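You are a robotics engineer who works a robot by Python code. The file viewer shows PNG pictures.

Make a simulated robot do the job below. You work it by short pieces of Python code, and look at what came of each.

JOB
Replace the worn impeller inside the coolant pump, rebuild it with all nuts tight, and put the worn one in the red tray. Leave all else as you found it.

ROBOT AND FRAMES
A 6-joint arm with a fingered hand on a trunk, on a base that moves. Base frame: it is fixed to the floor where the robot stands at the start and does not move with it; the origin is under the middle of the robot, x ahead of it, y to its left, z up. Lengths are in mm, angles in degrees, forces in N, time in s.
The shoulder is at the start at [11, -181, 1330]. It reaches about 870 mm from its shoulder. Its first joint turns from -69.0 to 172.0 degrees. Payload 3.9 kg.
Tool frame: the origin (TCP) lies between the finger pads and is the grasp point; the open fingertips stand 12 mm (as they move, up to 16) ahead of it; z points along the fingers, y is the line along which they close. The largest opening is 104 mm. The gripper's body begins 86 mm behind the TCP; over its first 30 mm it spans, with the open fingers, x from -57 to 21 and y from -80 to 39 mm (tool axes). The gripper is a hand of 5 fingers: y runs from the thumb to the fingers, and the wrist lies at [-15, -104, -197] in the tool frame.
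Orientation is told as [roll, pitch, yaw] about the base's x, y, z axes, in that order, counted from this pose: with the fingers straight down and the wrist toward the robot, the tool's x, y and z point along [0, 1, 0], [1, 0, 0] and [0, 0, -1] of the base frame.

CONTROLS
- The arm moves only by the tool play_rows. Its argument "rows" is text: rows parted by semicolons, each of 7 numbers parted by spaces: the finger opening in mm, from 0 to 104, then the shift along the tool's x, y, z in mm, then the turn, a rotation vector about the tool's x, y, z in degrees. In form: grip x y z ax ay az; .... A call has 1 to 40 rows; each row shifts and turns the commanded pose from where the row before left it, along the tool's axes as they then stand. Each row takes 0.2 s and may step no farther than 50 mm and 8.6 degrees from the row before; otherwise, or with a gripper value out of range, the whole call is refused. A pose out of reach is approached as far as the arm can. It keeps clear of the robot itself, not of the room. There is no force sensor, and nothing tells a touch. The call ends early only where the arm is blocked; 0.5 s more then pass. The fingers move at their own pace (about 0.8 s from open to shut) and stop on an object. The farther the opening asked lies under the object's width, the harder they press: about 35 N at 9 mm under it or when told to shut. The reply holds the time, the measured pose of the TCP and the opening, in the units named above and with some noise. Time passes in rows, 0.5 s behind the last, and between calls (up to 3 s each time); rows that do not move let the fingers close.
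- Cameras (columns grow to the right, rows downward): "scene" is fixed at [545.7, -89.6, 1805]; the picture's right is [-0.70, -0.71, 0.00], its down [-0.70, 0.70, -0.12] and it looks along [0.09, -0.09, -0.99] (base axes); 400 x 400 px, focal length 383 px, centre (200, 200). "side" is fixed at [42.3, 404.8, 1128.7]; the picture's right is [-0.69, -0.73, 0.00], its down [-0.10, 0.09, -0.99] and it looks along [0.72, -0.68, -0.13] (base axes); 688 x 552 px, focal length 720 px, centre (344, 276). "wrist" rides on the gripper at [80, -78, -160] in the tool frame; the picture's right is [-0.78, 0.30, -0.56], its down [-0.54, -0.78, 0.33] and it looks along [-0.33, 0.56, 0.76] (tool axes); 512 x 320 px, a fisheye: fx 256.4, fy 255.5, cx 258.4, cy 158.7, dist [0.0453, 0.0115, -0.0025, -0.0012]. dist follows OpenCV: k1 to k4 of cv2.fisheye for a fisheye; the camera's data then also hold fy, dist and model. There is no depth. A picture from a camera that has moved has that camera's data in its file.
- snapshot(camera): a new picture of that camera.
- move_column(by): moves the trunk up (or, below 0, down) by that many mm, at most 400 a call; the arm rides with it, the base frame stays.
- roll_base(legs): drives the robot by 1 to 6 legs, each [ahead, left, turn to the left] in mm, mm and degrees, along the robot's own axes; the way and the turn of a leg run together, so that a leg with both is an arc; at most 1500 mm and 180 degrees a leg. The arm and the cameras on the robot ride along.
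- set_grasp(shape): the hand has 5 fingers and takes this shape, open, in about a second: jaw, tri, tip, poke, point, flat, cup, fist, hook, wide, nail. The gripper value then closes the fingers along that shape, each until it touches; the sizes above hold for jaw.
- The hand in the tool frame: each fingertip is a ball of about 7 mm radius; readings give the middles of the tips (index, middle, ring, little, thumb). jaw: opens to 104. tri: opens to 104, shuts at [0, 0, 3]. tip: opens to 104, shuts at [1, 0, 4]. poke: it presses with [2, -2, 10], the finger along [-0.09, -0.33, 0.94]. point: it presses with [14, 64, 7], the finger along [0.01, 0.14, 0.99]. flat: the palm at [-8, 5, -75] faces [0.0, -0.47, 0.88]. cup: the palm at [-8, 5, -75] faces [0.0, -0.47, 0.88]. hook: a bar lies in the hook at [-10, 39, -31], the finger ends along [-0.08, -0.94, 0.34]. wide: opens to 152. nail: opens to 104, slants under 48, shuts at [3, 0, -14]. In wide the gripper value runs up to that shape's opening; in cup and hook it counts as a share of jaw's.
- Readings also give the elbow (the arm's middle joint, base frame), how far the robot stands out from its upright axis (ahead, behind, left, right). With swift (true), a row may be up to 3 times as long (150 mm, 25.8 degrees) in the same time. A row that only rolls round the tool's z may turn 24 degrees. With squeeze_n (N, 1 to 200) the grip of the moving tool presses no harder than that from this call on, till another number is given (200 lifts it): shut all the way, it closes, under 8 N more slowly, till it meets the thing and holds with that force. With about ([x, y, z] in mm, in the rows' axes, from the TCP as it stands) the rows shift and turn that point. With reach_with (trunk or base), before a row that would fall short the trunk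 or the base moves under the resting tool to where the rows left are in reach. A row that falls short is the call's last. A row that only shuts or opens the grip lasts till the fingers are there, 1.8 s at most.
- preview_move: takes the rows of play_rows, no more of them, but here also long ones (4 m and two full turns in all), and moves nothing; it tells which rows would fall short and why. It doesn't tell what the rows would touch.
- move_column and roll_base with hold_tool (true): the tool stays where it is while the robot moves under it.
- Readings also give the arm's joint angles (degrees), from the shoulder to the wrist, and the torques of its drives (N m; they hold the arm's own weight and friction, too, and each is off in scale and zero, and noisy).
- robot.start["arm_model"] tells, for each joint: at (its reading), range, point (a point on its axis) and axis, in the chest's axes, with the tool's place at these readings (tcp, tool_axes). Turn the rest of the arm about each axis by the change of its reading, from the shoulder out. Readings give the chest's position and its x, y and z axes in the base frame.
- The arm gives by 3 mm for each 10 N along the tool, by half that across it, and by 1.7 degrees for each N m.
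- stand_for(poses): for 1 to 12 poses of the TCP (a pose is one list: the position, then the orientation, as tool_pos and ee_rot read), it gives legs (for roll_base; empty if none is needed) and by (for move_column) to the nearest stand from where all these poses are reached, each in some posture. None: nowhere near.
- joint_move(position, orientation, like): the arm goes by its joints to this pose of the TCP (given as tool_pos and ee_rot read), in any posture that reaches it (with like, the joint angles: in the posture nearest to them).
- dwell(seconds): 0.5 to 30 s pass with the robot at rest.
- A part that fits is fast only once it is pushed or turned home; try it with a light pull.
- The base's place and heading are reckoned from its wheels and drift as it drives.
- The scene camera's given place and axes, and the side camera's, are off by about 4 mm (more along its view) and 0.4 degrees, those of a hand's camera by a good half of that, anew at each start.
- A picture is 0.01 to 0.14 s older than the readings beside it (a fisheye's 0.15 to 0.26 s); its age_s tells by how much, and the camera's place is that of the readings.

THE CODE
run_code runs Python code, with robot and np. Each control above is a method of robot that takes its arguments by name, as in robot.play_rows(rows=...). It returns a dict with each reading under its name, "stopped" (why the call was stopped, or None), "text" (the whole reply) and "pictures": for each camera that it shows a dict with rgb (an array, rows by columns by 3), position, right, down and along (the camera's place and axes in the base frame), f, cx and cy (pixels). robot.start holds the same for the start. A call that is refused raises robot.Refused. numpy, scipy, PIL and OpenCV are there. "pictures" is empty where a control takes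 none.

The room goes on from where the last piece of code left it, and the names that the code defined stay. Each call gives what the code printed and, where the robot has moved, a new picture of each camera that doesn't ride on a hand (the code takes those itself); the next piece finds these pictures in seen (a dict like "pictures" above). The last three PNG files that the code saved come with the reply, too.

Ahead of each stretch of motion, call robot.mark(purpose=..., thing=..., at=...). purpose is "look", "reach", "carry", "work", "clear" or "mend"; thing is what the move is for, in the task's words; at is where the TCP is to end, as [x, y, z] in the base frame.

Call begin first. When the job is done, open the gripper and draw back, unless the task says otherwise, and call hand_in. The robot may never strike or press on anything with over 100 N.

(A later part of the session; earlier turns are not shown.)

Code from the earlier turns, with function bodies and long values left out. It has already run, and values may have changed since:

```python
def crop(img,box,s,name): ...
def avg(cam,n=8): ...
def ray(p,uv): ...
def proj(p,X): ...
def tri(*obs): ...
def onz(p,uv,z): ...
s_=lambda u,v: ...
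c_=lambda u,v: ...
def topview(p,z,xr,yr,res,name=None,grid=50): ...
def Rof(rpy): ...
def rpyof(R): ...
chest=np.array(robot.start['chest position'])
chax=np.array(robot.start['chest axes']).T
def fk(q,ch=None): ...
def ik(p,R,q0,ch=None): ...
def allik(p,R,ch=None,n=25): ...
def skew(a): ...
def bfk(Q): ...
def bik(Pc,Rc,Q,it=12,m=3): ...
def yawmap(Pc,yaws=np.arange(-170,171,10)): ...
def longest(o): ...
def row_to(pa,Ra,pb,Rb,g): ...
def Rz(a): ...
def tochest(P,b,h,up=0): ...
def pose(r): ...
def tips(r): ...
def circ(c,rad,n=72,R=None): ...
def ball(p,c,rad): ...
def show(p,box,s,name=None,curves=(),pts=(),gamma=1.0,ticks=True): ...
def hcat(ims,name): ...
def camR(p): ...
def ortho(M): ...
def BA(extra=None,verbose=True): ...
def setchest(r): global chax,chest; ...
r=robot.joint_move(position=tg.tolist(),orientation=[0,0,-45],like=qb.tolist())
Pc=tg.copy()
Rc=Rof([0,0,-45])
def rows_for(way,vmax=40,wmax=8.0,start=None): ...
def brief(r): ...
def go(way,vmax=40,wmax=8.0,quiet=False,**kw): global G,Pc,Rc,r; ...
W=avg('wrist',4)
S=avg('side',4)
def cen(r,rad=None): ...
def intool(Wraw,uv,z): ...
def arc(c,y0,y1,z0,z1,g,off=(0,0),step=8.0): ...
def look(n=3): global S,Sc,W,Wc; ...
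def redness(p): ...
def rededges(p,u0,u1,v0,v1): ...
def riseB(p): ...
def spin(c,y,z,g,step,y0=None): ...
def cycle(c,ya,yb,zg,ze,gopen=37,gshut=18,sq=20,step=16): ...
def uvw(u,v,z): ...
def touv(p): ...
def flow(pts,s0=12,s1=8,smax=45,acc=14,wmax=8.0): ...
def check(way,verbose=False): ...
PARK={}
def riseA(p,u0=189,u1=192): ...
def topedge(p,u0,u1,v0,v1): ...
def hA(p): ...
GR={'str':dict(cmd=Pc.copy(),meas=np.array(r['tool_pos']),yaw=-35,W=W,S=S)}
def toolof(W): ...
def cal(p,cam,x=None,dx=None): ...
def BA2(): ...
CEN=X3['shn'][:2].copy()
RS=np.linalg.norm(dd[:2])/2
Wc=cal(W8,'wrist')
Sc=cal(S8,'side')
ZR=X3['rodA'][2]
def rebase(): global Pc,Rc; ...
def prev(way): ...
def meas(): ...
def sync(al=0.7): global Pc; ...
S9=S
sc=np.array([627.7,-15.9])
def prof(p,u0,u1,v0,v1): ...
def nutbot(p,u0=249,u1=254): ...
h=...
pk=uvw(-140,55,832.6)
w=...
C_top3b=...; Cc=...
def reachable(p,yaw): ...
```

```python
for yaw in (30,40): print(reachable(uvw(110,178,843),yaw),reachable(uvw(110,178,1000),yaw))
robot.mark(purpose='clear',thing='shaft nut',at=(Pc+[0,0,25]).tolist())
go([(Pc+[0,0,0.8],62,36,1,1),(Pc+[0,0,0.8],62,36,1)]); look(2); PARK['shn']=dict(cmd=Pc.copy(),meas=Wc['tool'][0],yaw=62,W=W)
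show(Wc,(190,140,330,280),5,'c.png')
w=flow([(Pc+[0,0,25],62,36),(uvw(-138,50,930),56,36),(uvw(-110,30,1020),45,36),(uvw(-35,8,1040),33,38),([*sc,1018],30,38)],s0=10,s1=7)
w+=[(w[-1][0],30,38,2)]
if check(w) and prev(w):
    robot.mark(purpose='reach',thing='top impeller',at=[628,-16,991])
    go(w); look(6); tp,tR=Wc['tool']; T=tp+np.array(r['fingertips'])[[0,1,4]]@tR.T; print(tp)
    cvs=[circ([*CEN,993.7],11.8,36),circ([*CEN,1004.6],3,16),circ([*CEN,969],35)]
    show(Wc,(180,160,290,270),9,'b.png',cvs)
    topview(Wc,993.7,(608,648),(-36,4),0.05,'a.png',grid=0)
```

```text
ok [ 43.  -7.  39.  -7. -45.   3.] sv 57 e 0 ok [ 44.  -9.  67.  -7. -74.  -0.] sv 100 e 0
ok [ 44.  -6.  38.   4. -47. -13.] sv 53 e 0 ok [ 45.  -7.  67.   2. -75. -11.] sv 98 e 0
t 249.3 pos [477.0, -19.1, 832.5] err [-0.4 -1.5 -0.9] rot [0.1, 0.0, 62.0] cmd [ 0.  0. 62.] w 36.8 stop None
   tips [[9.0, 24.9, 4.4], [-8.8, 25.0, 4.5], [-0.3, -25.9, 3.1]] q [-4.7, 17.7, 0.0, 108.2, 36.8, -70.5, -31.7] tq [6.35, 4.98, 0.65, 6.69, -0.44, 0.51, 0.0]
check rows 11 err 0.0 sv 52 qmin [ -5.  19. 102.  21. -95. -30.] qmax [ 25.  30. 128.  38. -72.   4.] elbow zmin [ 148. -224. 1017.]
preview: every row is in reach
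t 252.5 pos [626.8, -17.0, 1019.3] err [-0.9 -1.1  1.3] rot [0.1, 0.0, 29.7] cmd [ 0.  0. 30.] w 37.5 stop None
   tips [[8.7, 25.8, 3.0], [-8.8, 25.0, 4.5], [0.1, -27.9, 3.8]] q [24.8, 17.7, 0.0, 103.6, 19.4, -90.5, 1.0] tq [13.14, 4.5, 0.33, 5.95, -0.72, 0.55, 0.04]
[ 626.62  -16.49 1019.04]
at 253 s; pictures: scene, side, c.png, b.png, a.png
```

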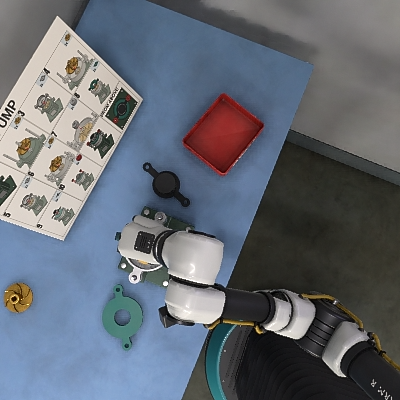

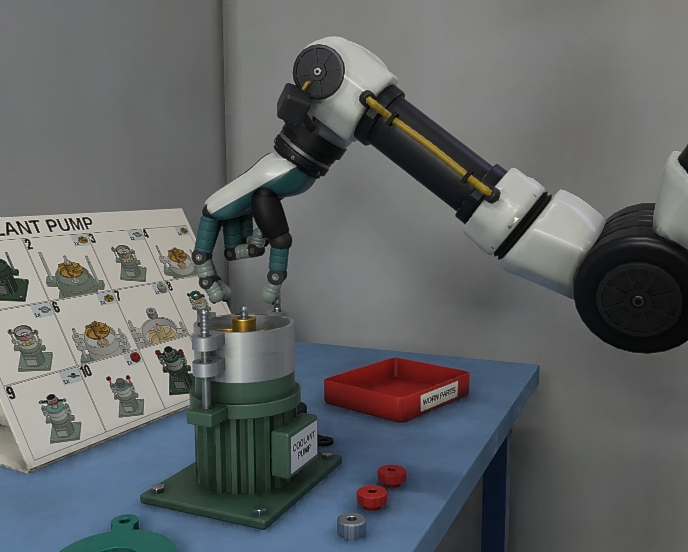

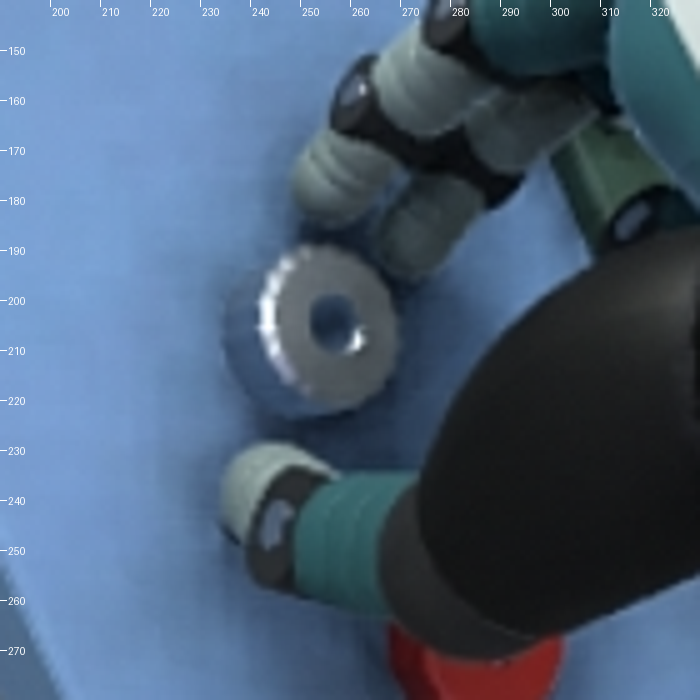

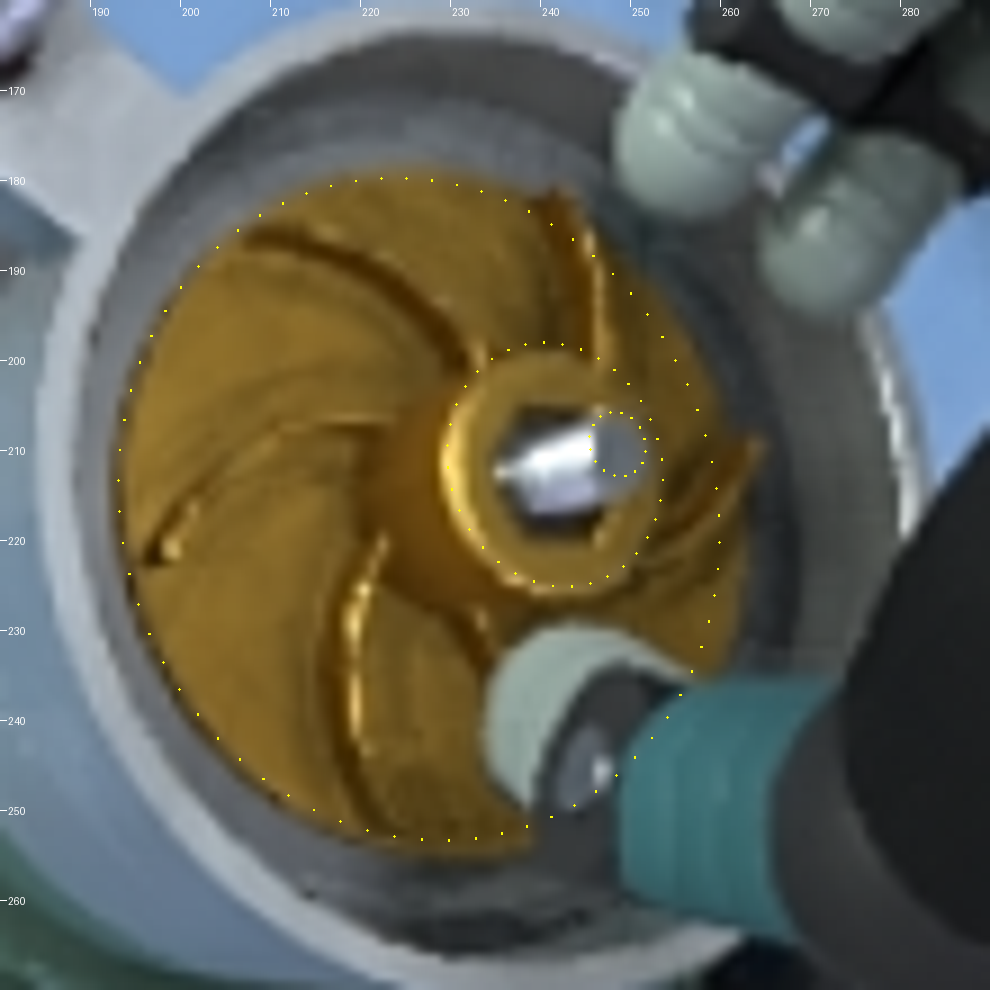

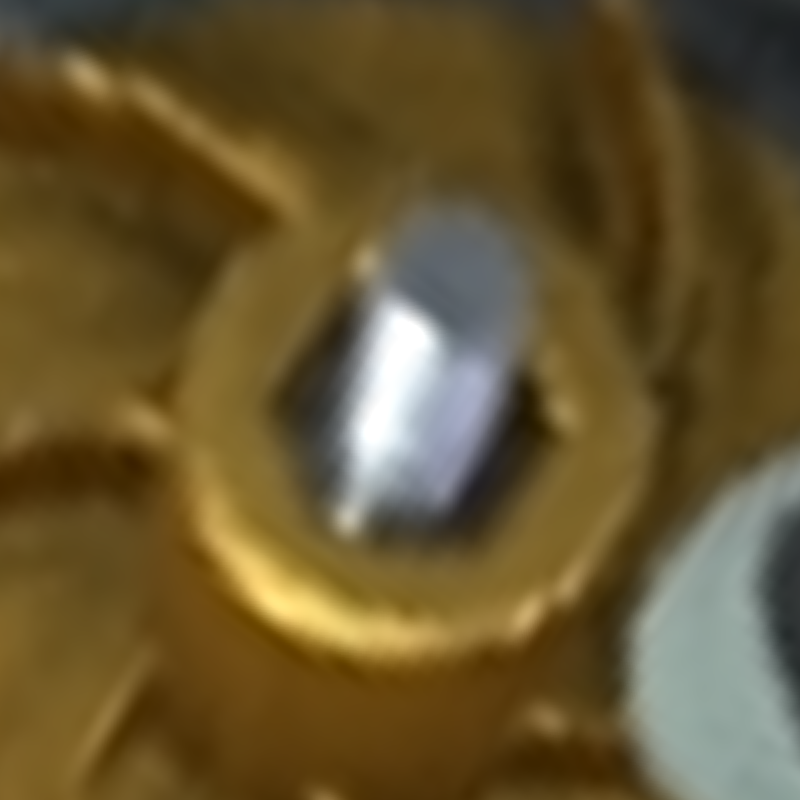

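```python
W10=W
sync(0.6); ic=np.array([627.6,-15.9])
go([([*ic,1002],30,36,1),([*ic,990.3],30,35,2),([*ic,990.3],30,13,1)],squeeze_n=20); c,w=cen(r); look(4)
GR['imp3']=dict(cmd=Pc.copy(),meas=Wc['tool'][0],yaw=30,W=W,S=S); print(Wc['tool'][0])
show(Wc,(180,150,310,270),7,'c.png',cvs)
if np.abs(c).max()<2.5:
    robot.mark(purpose='carry',thing='top impeller to the table',at=uvw(110,178,843).tolist())
    go([([*ic,z],30,13,1) for z in (993,998,1006,1016,1028,1040,1050,1050)]); cen(r); look(4)
    GR['imp3']['Wup']=W; GR['imp3']['Sup']=S; print(Wc['tool'][0])
    show(Sc,(180,230,310,345),8,'a.png')
    show(Wc,(180,150,310,270),7,'b.png')
```

```text
sync [-2.  -0.8 -0.4]
t 254.4 pos [626.5, -16.9, 989.9] err [-1.1 -1.  -0.4] rot [0.1, 0.1, 29.7] cmd [ 0.  0. 30.] w 24.5 stop None
   tips [[8.5, 15.7, 2.2], [-9.2, 14.7, 2.1], [0.5, -15.5, 1.4]] q [22.7, 16.9, 0.0, 100.8, 18.5, -86.0, -0.1] tq [14.31, 3.63, 0.09, 7.13, -0.36, 1.38, 0.16]
   grasp centre tool [0.4 1.1] rad 9.6 world [627.3 -15.9 988. ]
[627.58 -16.62 990.14]
t 256.2 pos [629.1, -16.8, 1051.2] err [ 1.5 -0.9  1.2] rot [0.1, 0.0, 29.7] cmd [ 0.  0. 30.] w 18.3 stop None
   tips [[8.2, 16.2, 2.6], [-10.1, 14.3, 2.1], [1.4, -14.1, 0.8]] q [28.3, 18.3, 0.0, 104.9, 20.3, -95.2, 1.8] tq [13.79, 4.85, -0.05, 6.57, -0.75, 0.78, 0.11]
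   grasp centre tool [0.4 2. ] rad 9.2 world [ 630.7  -15.4 1049.4]
[ 628.77  -16.26 1051.74]
at 256 s; pictures: scene, side, c.png, a.png, b.png
```

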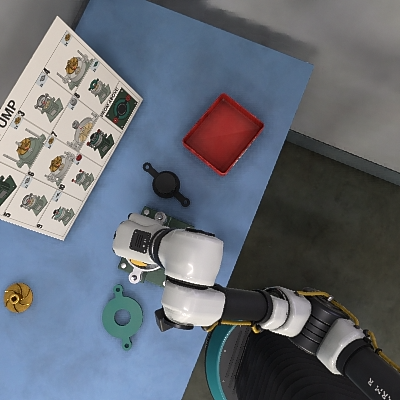

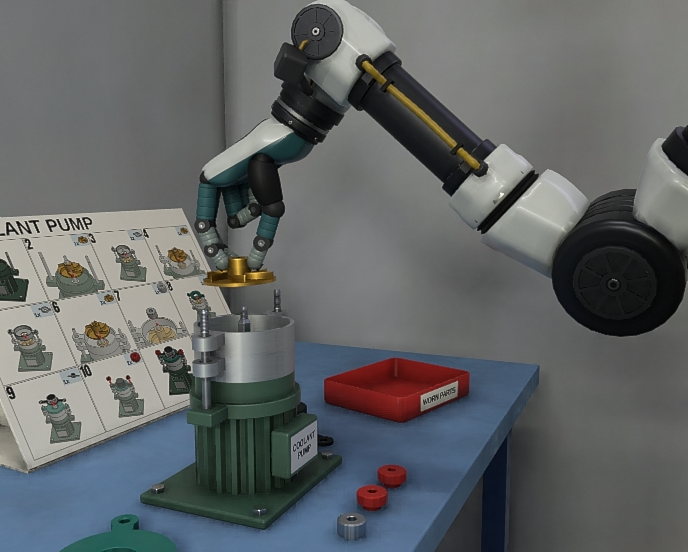

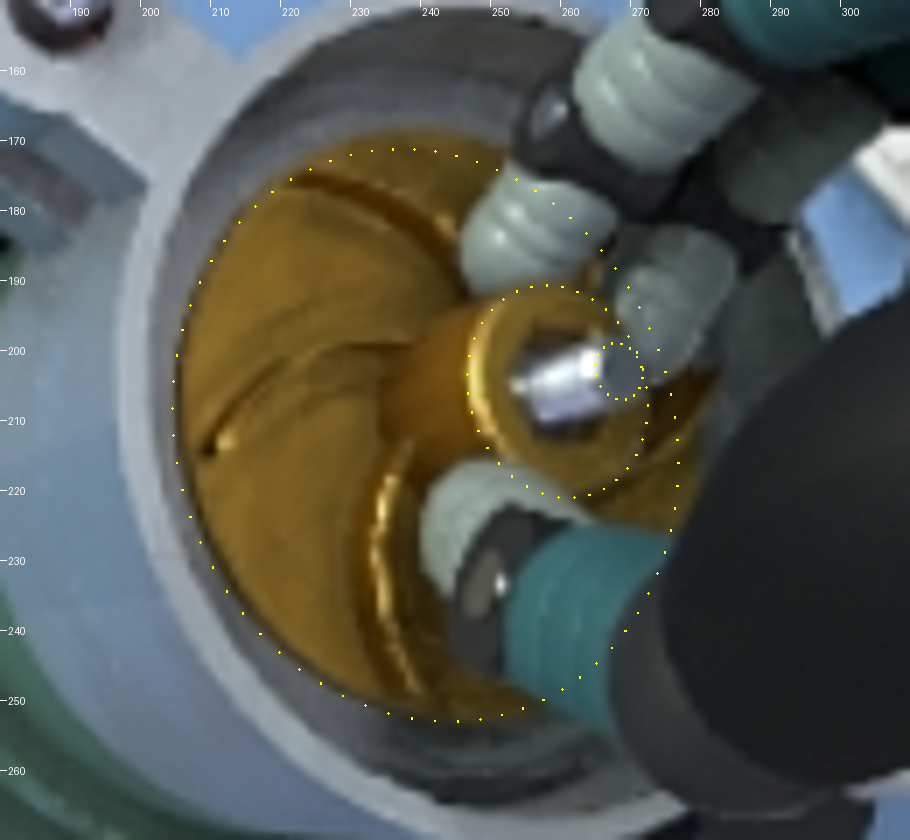

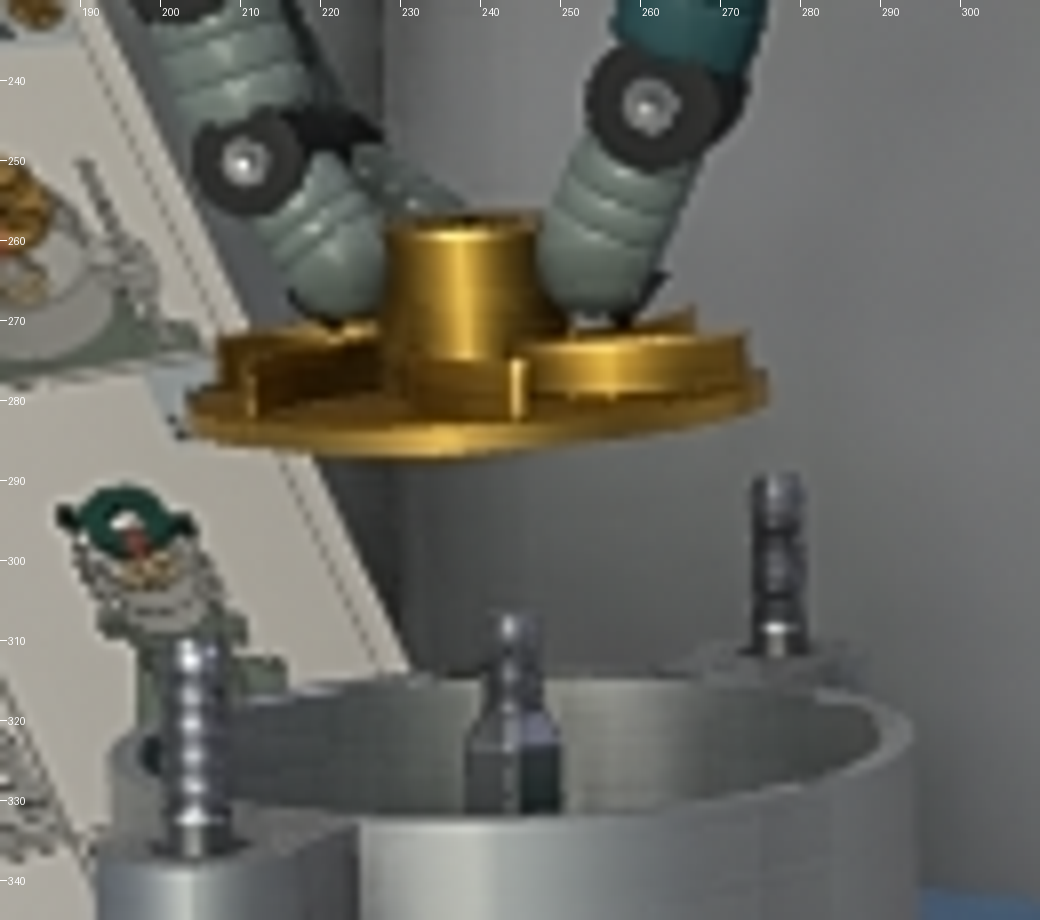

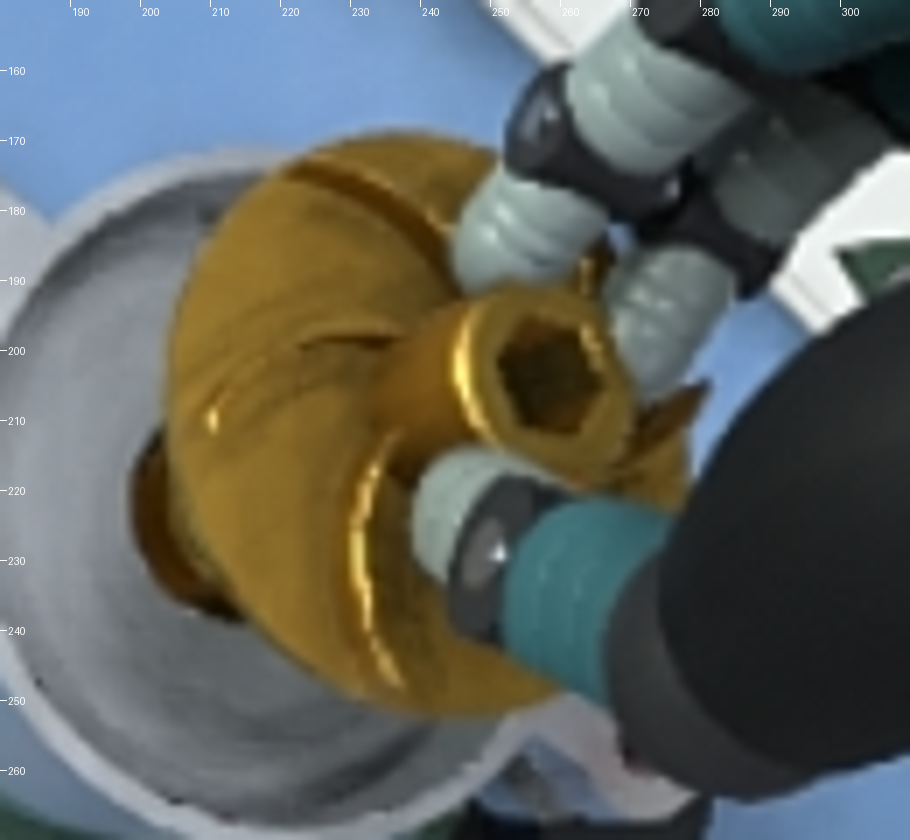

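```python
pk=uvw(110,180,842.0)
w=flow([(uvw(45,75,1052),32,13),(uvw(102,168,1020),36,13),(uvw(110,180,940),38,13),(pk+[0,0,8],38,13)],s0=12,s1=7)+[(pk,38,13,2),(pk,38,13,1)]
if check(w) and prev(w):
    go(w); cen(r); look(3); print(meas()[0])
    u,v=proj(Sc,pk); show(Sc,(max(0,u-60),v-60,u+90,min(552,v+45)),6,'a.png',[circ([*meas()[0][:2],820.8],36)])
    show(Wc,(180,150,310,270),6,'b.png')
    Cc=cal(avg('scene',6),'scene'); show(Cc,(110,205,190,290),10,'c.png')
```

```text
check rows 13 err 0.0 sv 55 qmin [ 30.  -7.  39.  -1. -95. -10.] qmax [ 44.  16. 102.  18. -46.   0.] elbow zmin [ 300. -127. 1068.]
preview: every row is in reach
t 259.1 pos [663.5, 194.1, 843.6] err [1.4 1.9 1.6] rot [0.1, -0.1, 38.0] cmd [ 0.  0. 38.] w 19.7 stop None
   tips [[7.8, 16.0, 3.0], [-10.1, 14.3, 2.1], [0.5, -13.0, 2.3]] q [43.5, -6.6, 0.0, 40.2, 0.8, -47.0, -9.4] tq [18.44, -0.26, 0.6, 6.59, -0.75, 0.84, -0.01]
   grasp centre tool [0.  2.5] rad 8.5 world [665.5 195.7 841.1]
[663.51 193.59 843.16]
at 259 s; pictures: scene, side, a.png, b.png, c.png
```

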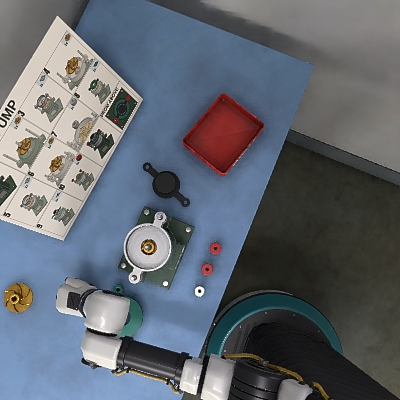

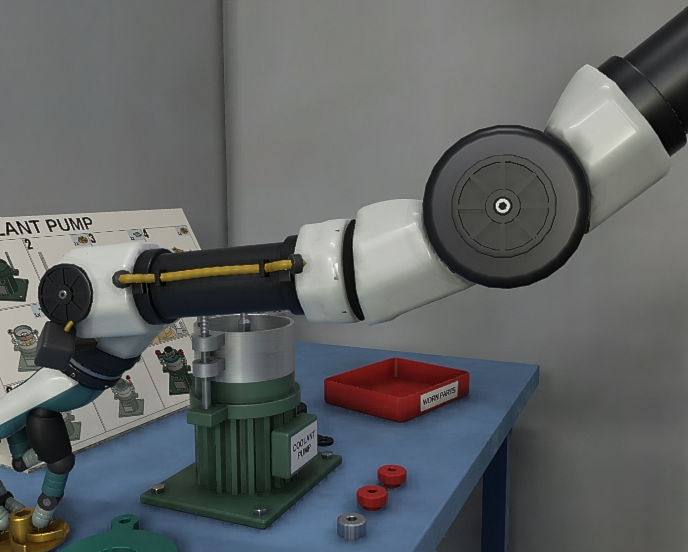

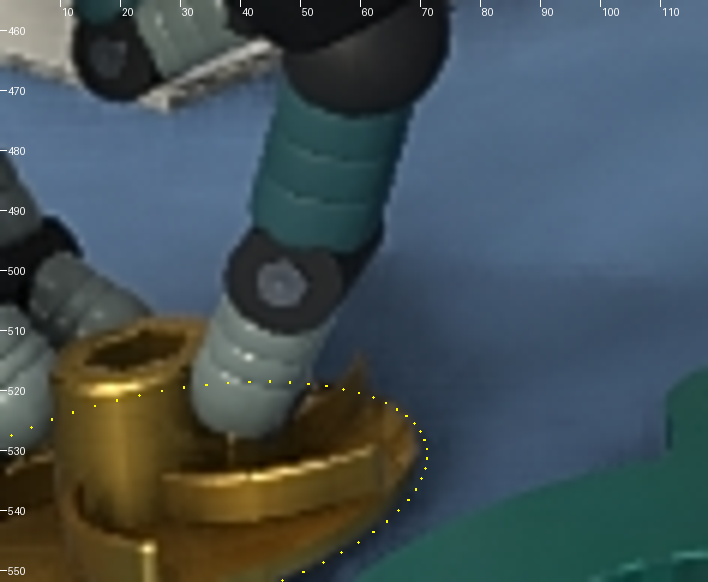

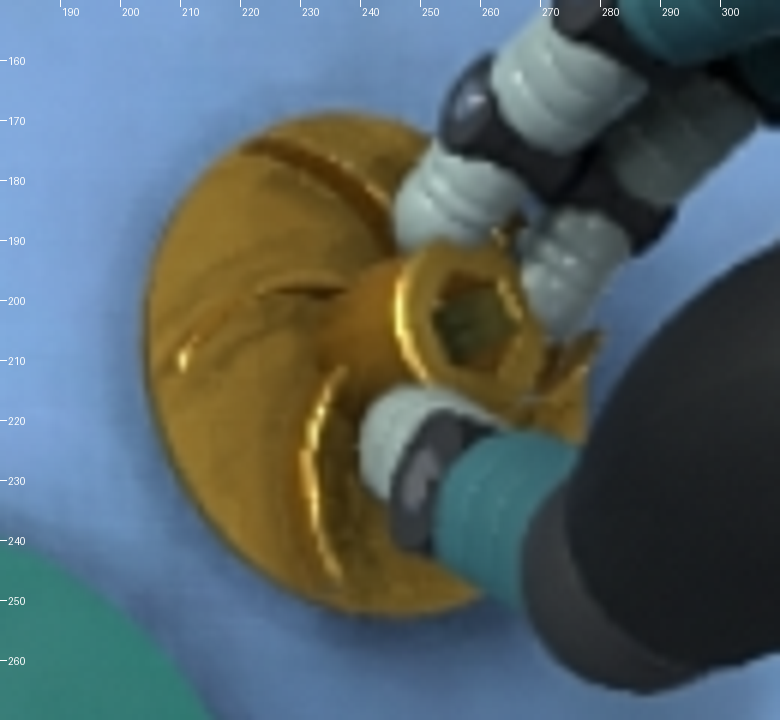

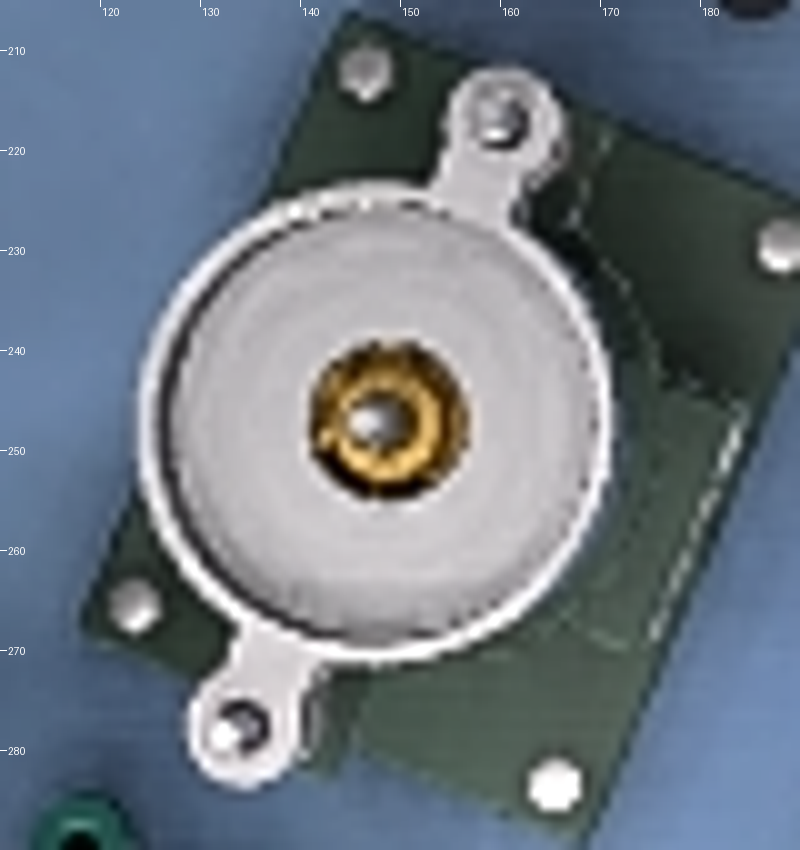

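```python
p0=Pc+[0,0,-1.0]
robot.mark(purpose='clear',thing='top impeller',at=(p0+[0,0,30]).tolist())
go([(p0,38,13,1),(p0,38,36,1),(p0,38,36,1)]); look(4); PARK['imp3']=dict(cmd=Pc.copy(),meas=Wc['tool'][0],yaw=38,W=W); print(PARK['imp3']['meas'])
show(Wc,(180,150,310,270),6,'c.png'); sync(0.6)
w=flow([(Pc+[0,0,30],38,40),(uvw(108,178,950),36,70),(uvw(85,140,1035),32,104),(uvw(25,35,1046),24,104),([*CEN,1010],22.3,104)],s0=10,s1=7)
w+=[(w[-1][0],22.3,104,2)]
if check(w) and prev(w):
    robot.mark(purpose='reach',thing='upper stage ring',at=[628,-16,987])
    go(w); look(4); tp,tR=Wc['tool']; T=tp+np.array(r['fingertips'])[[0,1,4]]@tR.T; print(tp)
    cvr=[circ([*CEN,988.3],50.5),circ([*CEN,988.3],46.5),circ(uvw(0,RS,ZR),3.5,16),circ(uvw(0,-RS,ZR),3.5,16),circ([*CEN,1004.6],3,16)]
    show(Sc,(170,260,320,360),7,'a.png',[ball(Sc,t,7) for t in T]+cvr)
    show(Wc,(140,110,350,300),5,'b.png',[ball(Wc,t,7) for t in T]+cvr)
```

```text
t 260.8 pos [662.8, 192.8, 842.2] err [0.7 0.6 1.2] rot [0.1, 0.0, 38.0] cmd [ 0.  0. 38.] w 36.1 stop None
   tips [[9.3, 24.7, 3.8], [-9.2, 24.9, 3.7], [-0.3, -27.3, 2.6]] q [43.8, -6.6, 0.0, 39.4, 0.8, -46.5, -9.4] tq [17.41, -1.74, 0.18, 5.94, -0.72, 0.41, -0.04]
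[662.64 192.75 841.94]
sync [ 0.3  0.8 -0.5]
check rows 12 err 0.0 sv 66 qmin [ 24.  -7.  45.  -2. -93. -10.] qmax [ 43.  16. 102.  13. -51.   6.] elbow zmin [ 276. -139. 1050.]
preview: every row is in reach
t 263.8 pos [627.7, -17.1, 1011.7] err [-0.1 -1.1  1.7] rot [0.1, 0.3, 22.1] cmd [ 0.   0.  22.3] w 95.1 stop None
   tips [[8.5, 57.7, 2.7], [-8.8, 59.8, 4.0], [0.3, -59.1, 1.2]] q [24.4, 14.7, 0.0, 102.6, 11.9, -89.8, 6.1] tq [13.16, 4.58, 0.83, 6.31, -0.67, 0.63, 0.05]
[ 628.09  -16.4  1011.55]
at 265 s; pictures: scene, side, c.png, a.png, b.png
```

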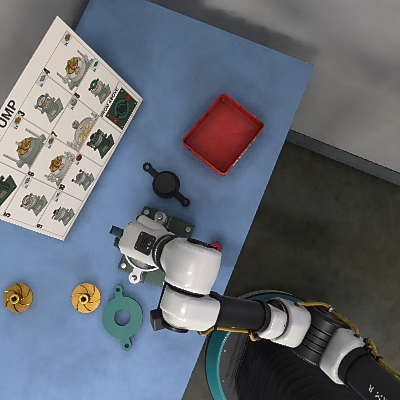

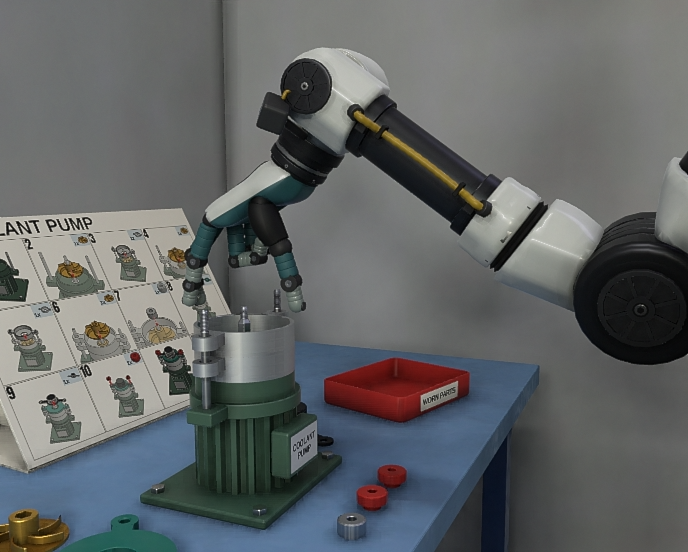

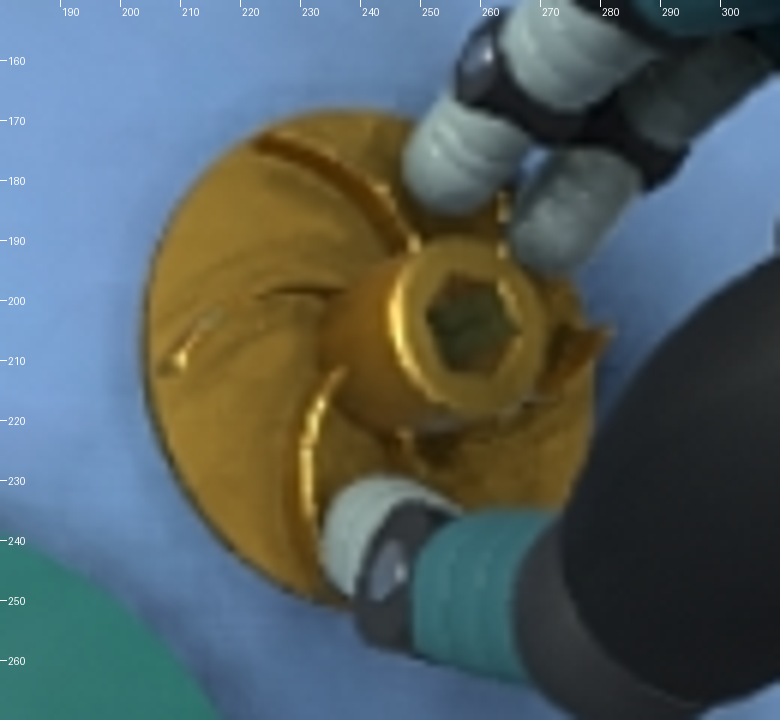

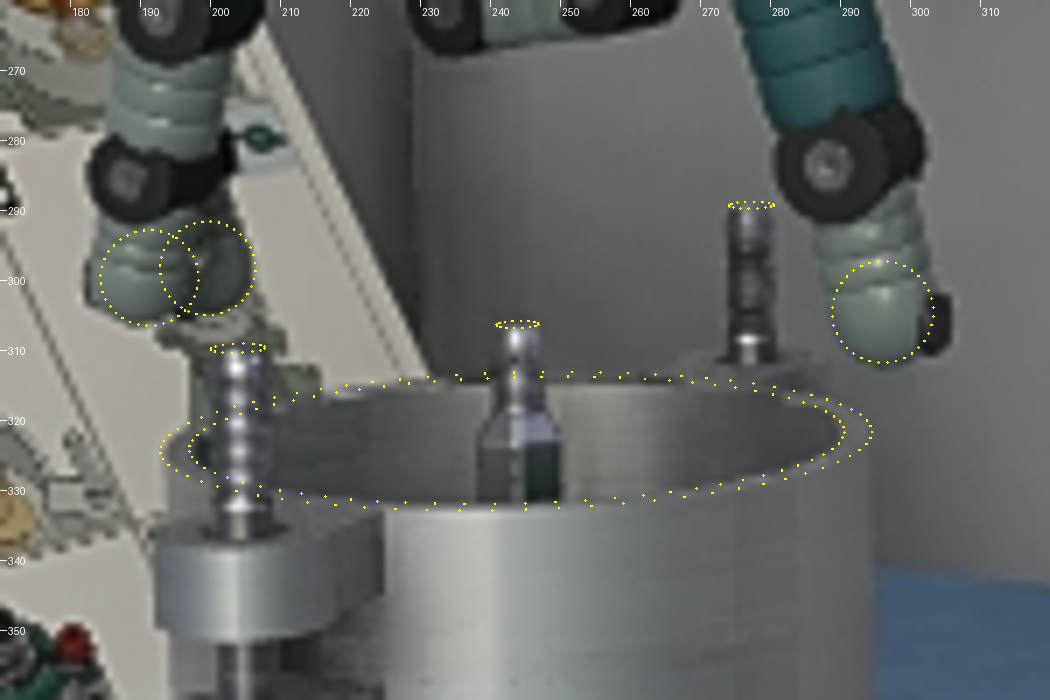

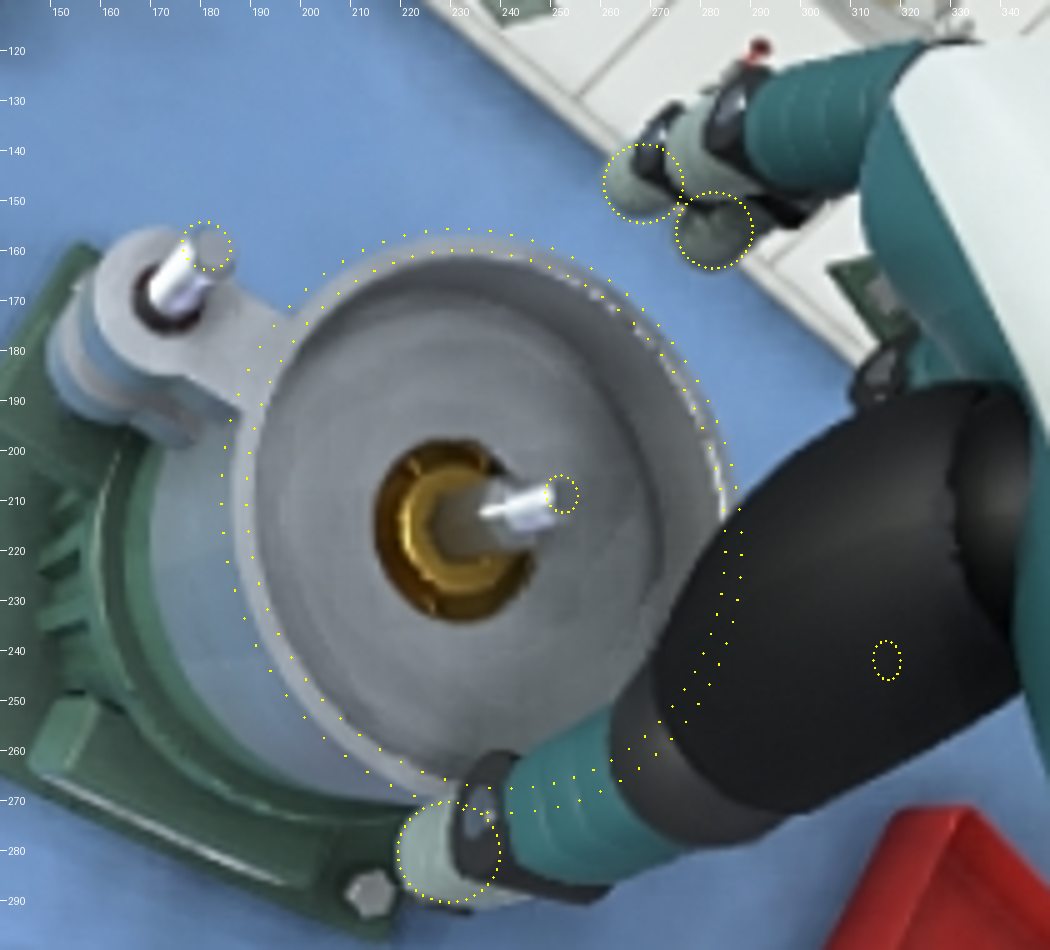

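```python
W11=W
rg=np.array([627.8,-15.5])
go([([*rg,997],22.3,104,1),([*rg,984.8],22.3,104,2),([*rg,984.8],22.3,104,1),([*rg,984.8],22.3,88,1)],squeeze_n=20); c,w=cen(r); look(3)
GR['ring2']=dict(cmd=Pc.copy(),meas=Wc['tool'][0],yaw=22.3,W=W,S=S); print(Wc['tool'][0])
show(Wc,(140,110,350,300),4,'c.png',cvr)
if abs(c[1])<2:
    robot.mark(purpose='carry',thing='upper stage ring to the table',at=uvw(-135,-165,844).tolist())
    go([([*rg,z],22.3,88,1) for z in (988,994,1003,1014,1026,1038,1048,1053,1053)]); cen(r); look(4)
    GR['ring2']['Wup']=W; GR['ring2']['Sup']=S; print(Wc['tool'][0])
    show(Sc,(170,220,320,390),6,'a.png')
    show(Wc,(140,110,350,300),5,'b.png')
```

```text
t 268.7 pos [629.2, -15.8, 987.1] err [ 1.4 -0.3  2.3] rot [0.1, 0.3, 22.1] cmd [ 0.   0.  22.3] w 92.9 stop None
   tips [[9.6, 54.4, 3.3], [-9.4, 54.9, 3.9], [-0.1, -54.4, 2.7]] q [22.6, 14.1, 0.0, 100.4, 11.3, -85.8, 5.6] tq [13.07, 4.17, -0.09, 6.13, -0.72, 0.59, 0.05]
   grasp centre tool [-1.3  0.5] rad 48.0 world [630.2 -16.8 983.8]
[628.6  -15.89 986.25]
t 270.6 pos [629.4, -14.0, 1052.8] err [ 1.6  1.5 -0.2] rot [0.1, 0.2, 22.1] cmd [ 0.   0.  22.3] w 93.0 stop None
   tips [[9.6, 54.4, 3.3], [-8.0, 54.2, 3.9], [-0.1, -54.4, 2.7]] q [28.8, 15.1, 0.0, 104.7, 12.6, -96.2, 6.5] tq [14.43, 4.56, 0.09, 6.49, -0.67, 0.69, 0.06]
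   grasp centre tool [1.4 0.3] rad 47.7 world [ 629.1  -12.6 1049.5]
[ 628.58  -14.84 1053.45]
at 271 s; pictures: scene, side, c.png, a.png, b.png
```

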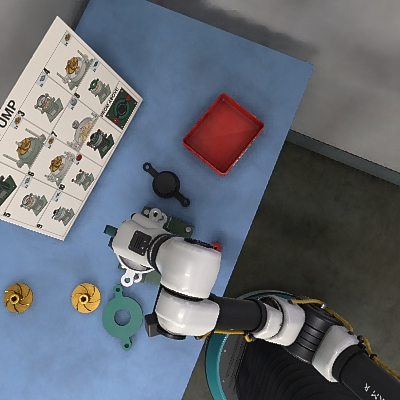

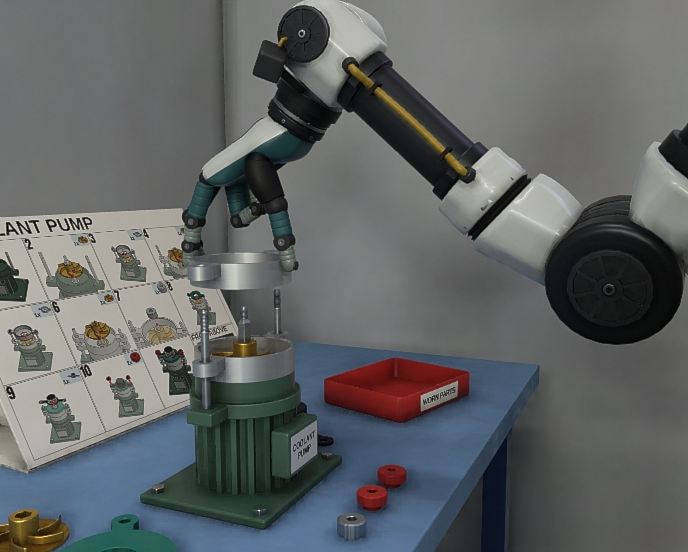

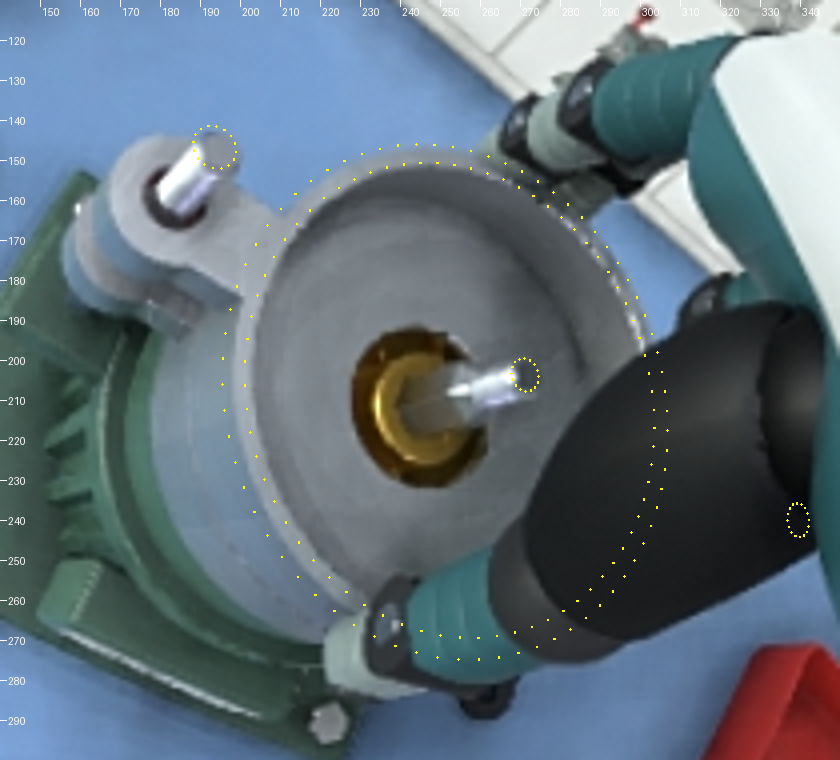

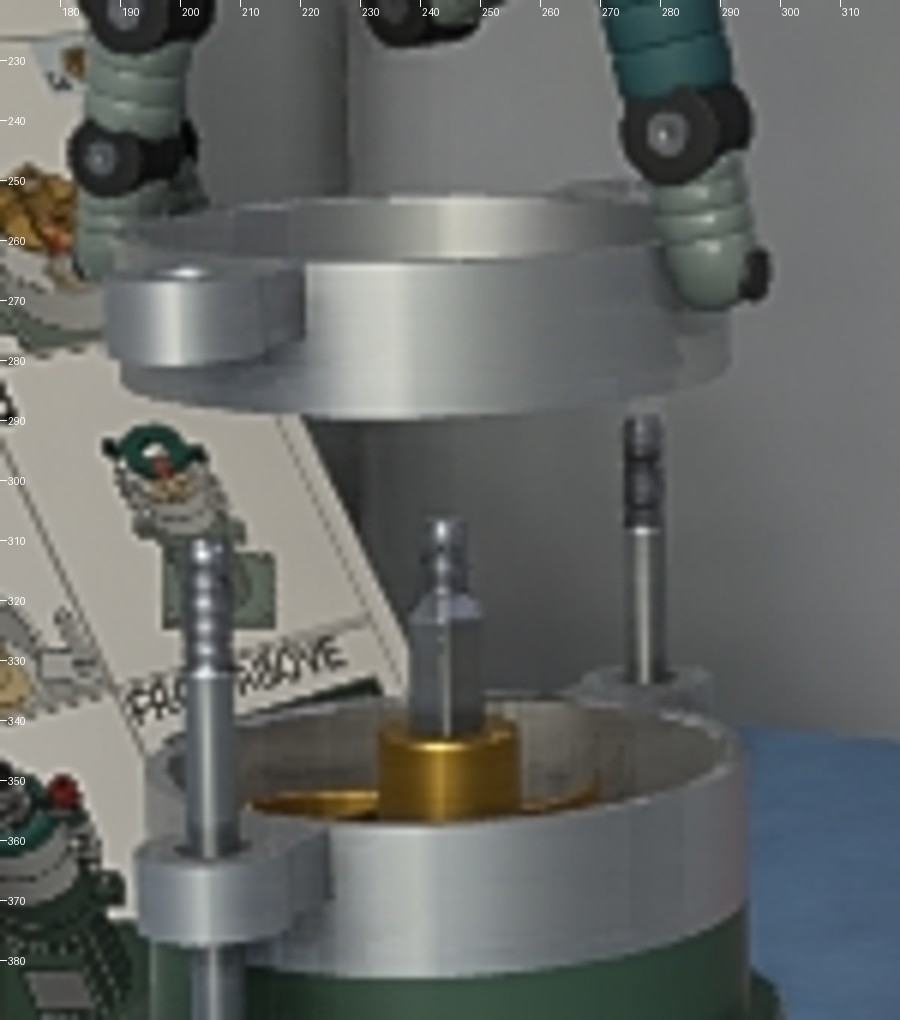

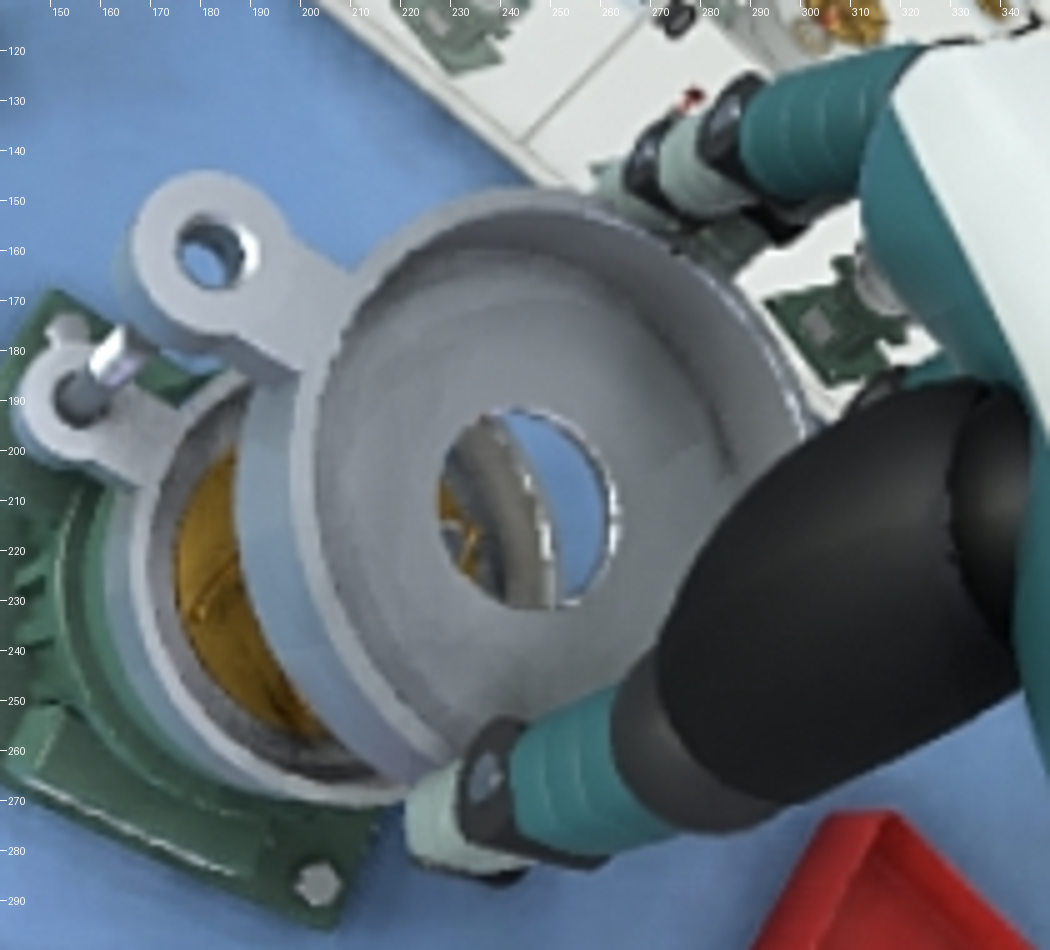

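```python
pk=uvw(-138,-175,842.6)
w=flow([(uvw(-12,-80,1054),22,88),(uvw(-45,-160,1020),21,88),(uvw(-105,-175,925),20,88),(uvw(-136,-175,875),20,88),(pk+[0,0,8],20,88)],s0=12,s1=7,smax=40)+[(pk,20,88,2),(pk,20,88,1)]
if check(w) and prev(w):
    go(w); cen(r); look(3); print(meas()[0])
    u,v=proj(Sc,pk); show(Sc,(u-90,v-60,u+90,v+60),6,'a.png',[circ([*meas()[0][:2],820.8],50)])
    show(Wc,(140,110,350,300),4,'b.png')
    Cc=cal(avg('scene',8),'scene'); C_top2=Cc; S_top2=Sc; hcat([show(Cc,(120,220,180,275),10),show(C_top3b,(120,220,180,275),10)],'c.png')
```

```text
check rows 14 err 0.0 sv 52 qmin [-19.  20.  97.  18. -94.   8.] qmax [ 27.  58. 105.  46. -43.  24.] elbow zmin [ 299. -154. 1067.]
preview: every row is in reach
t 274.5 pos [565.0, -230.0, 844.5] err [-0.8  0.   1.9] rot [-0.2, 0.0, 19.8] cmd [ 0.  0. 20.] w 92.9 stop None
   tips [[9.6, 54.4, 3.3], [-8.0, 54.2, 3.9], [-0.1, -54.4, 2.7]] q [-15.8, 47.8, 0.0, 98.1, 35.3, -43.8, 17.6] tq [6.24, 12.3, -0.19, 5.36, -1.12, 0.77, 0.11]
   grasp centre tool [1.4 0.3] rad 47.7 world [ 564.8 -228.6  841.2]
[ 565.06 -229.89  844.66]
at 274 s; pictures: scene, side, a.png, b.png, c.png
```

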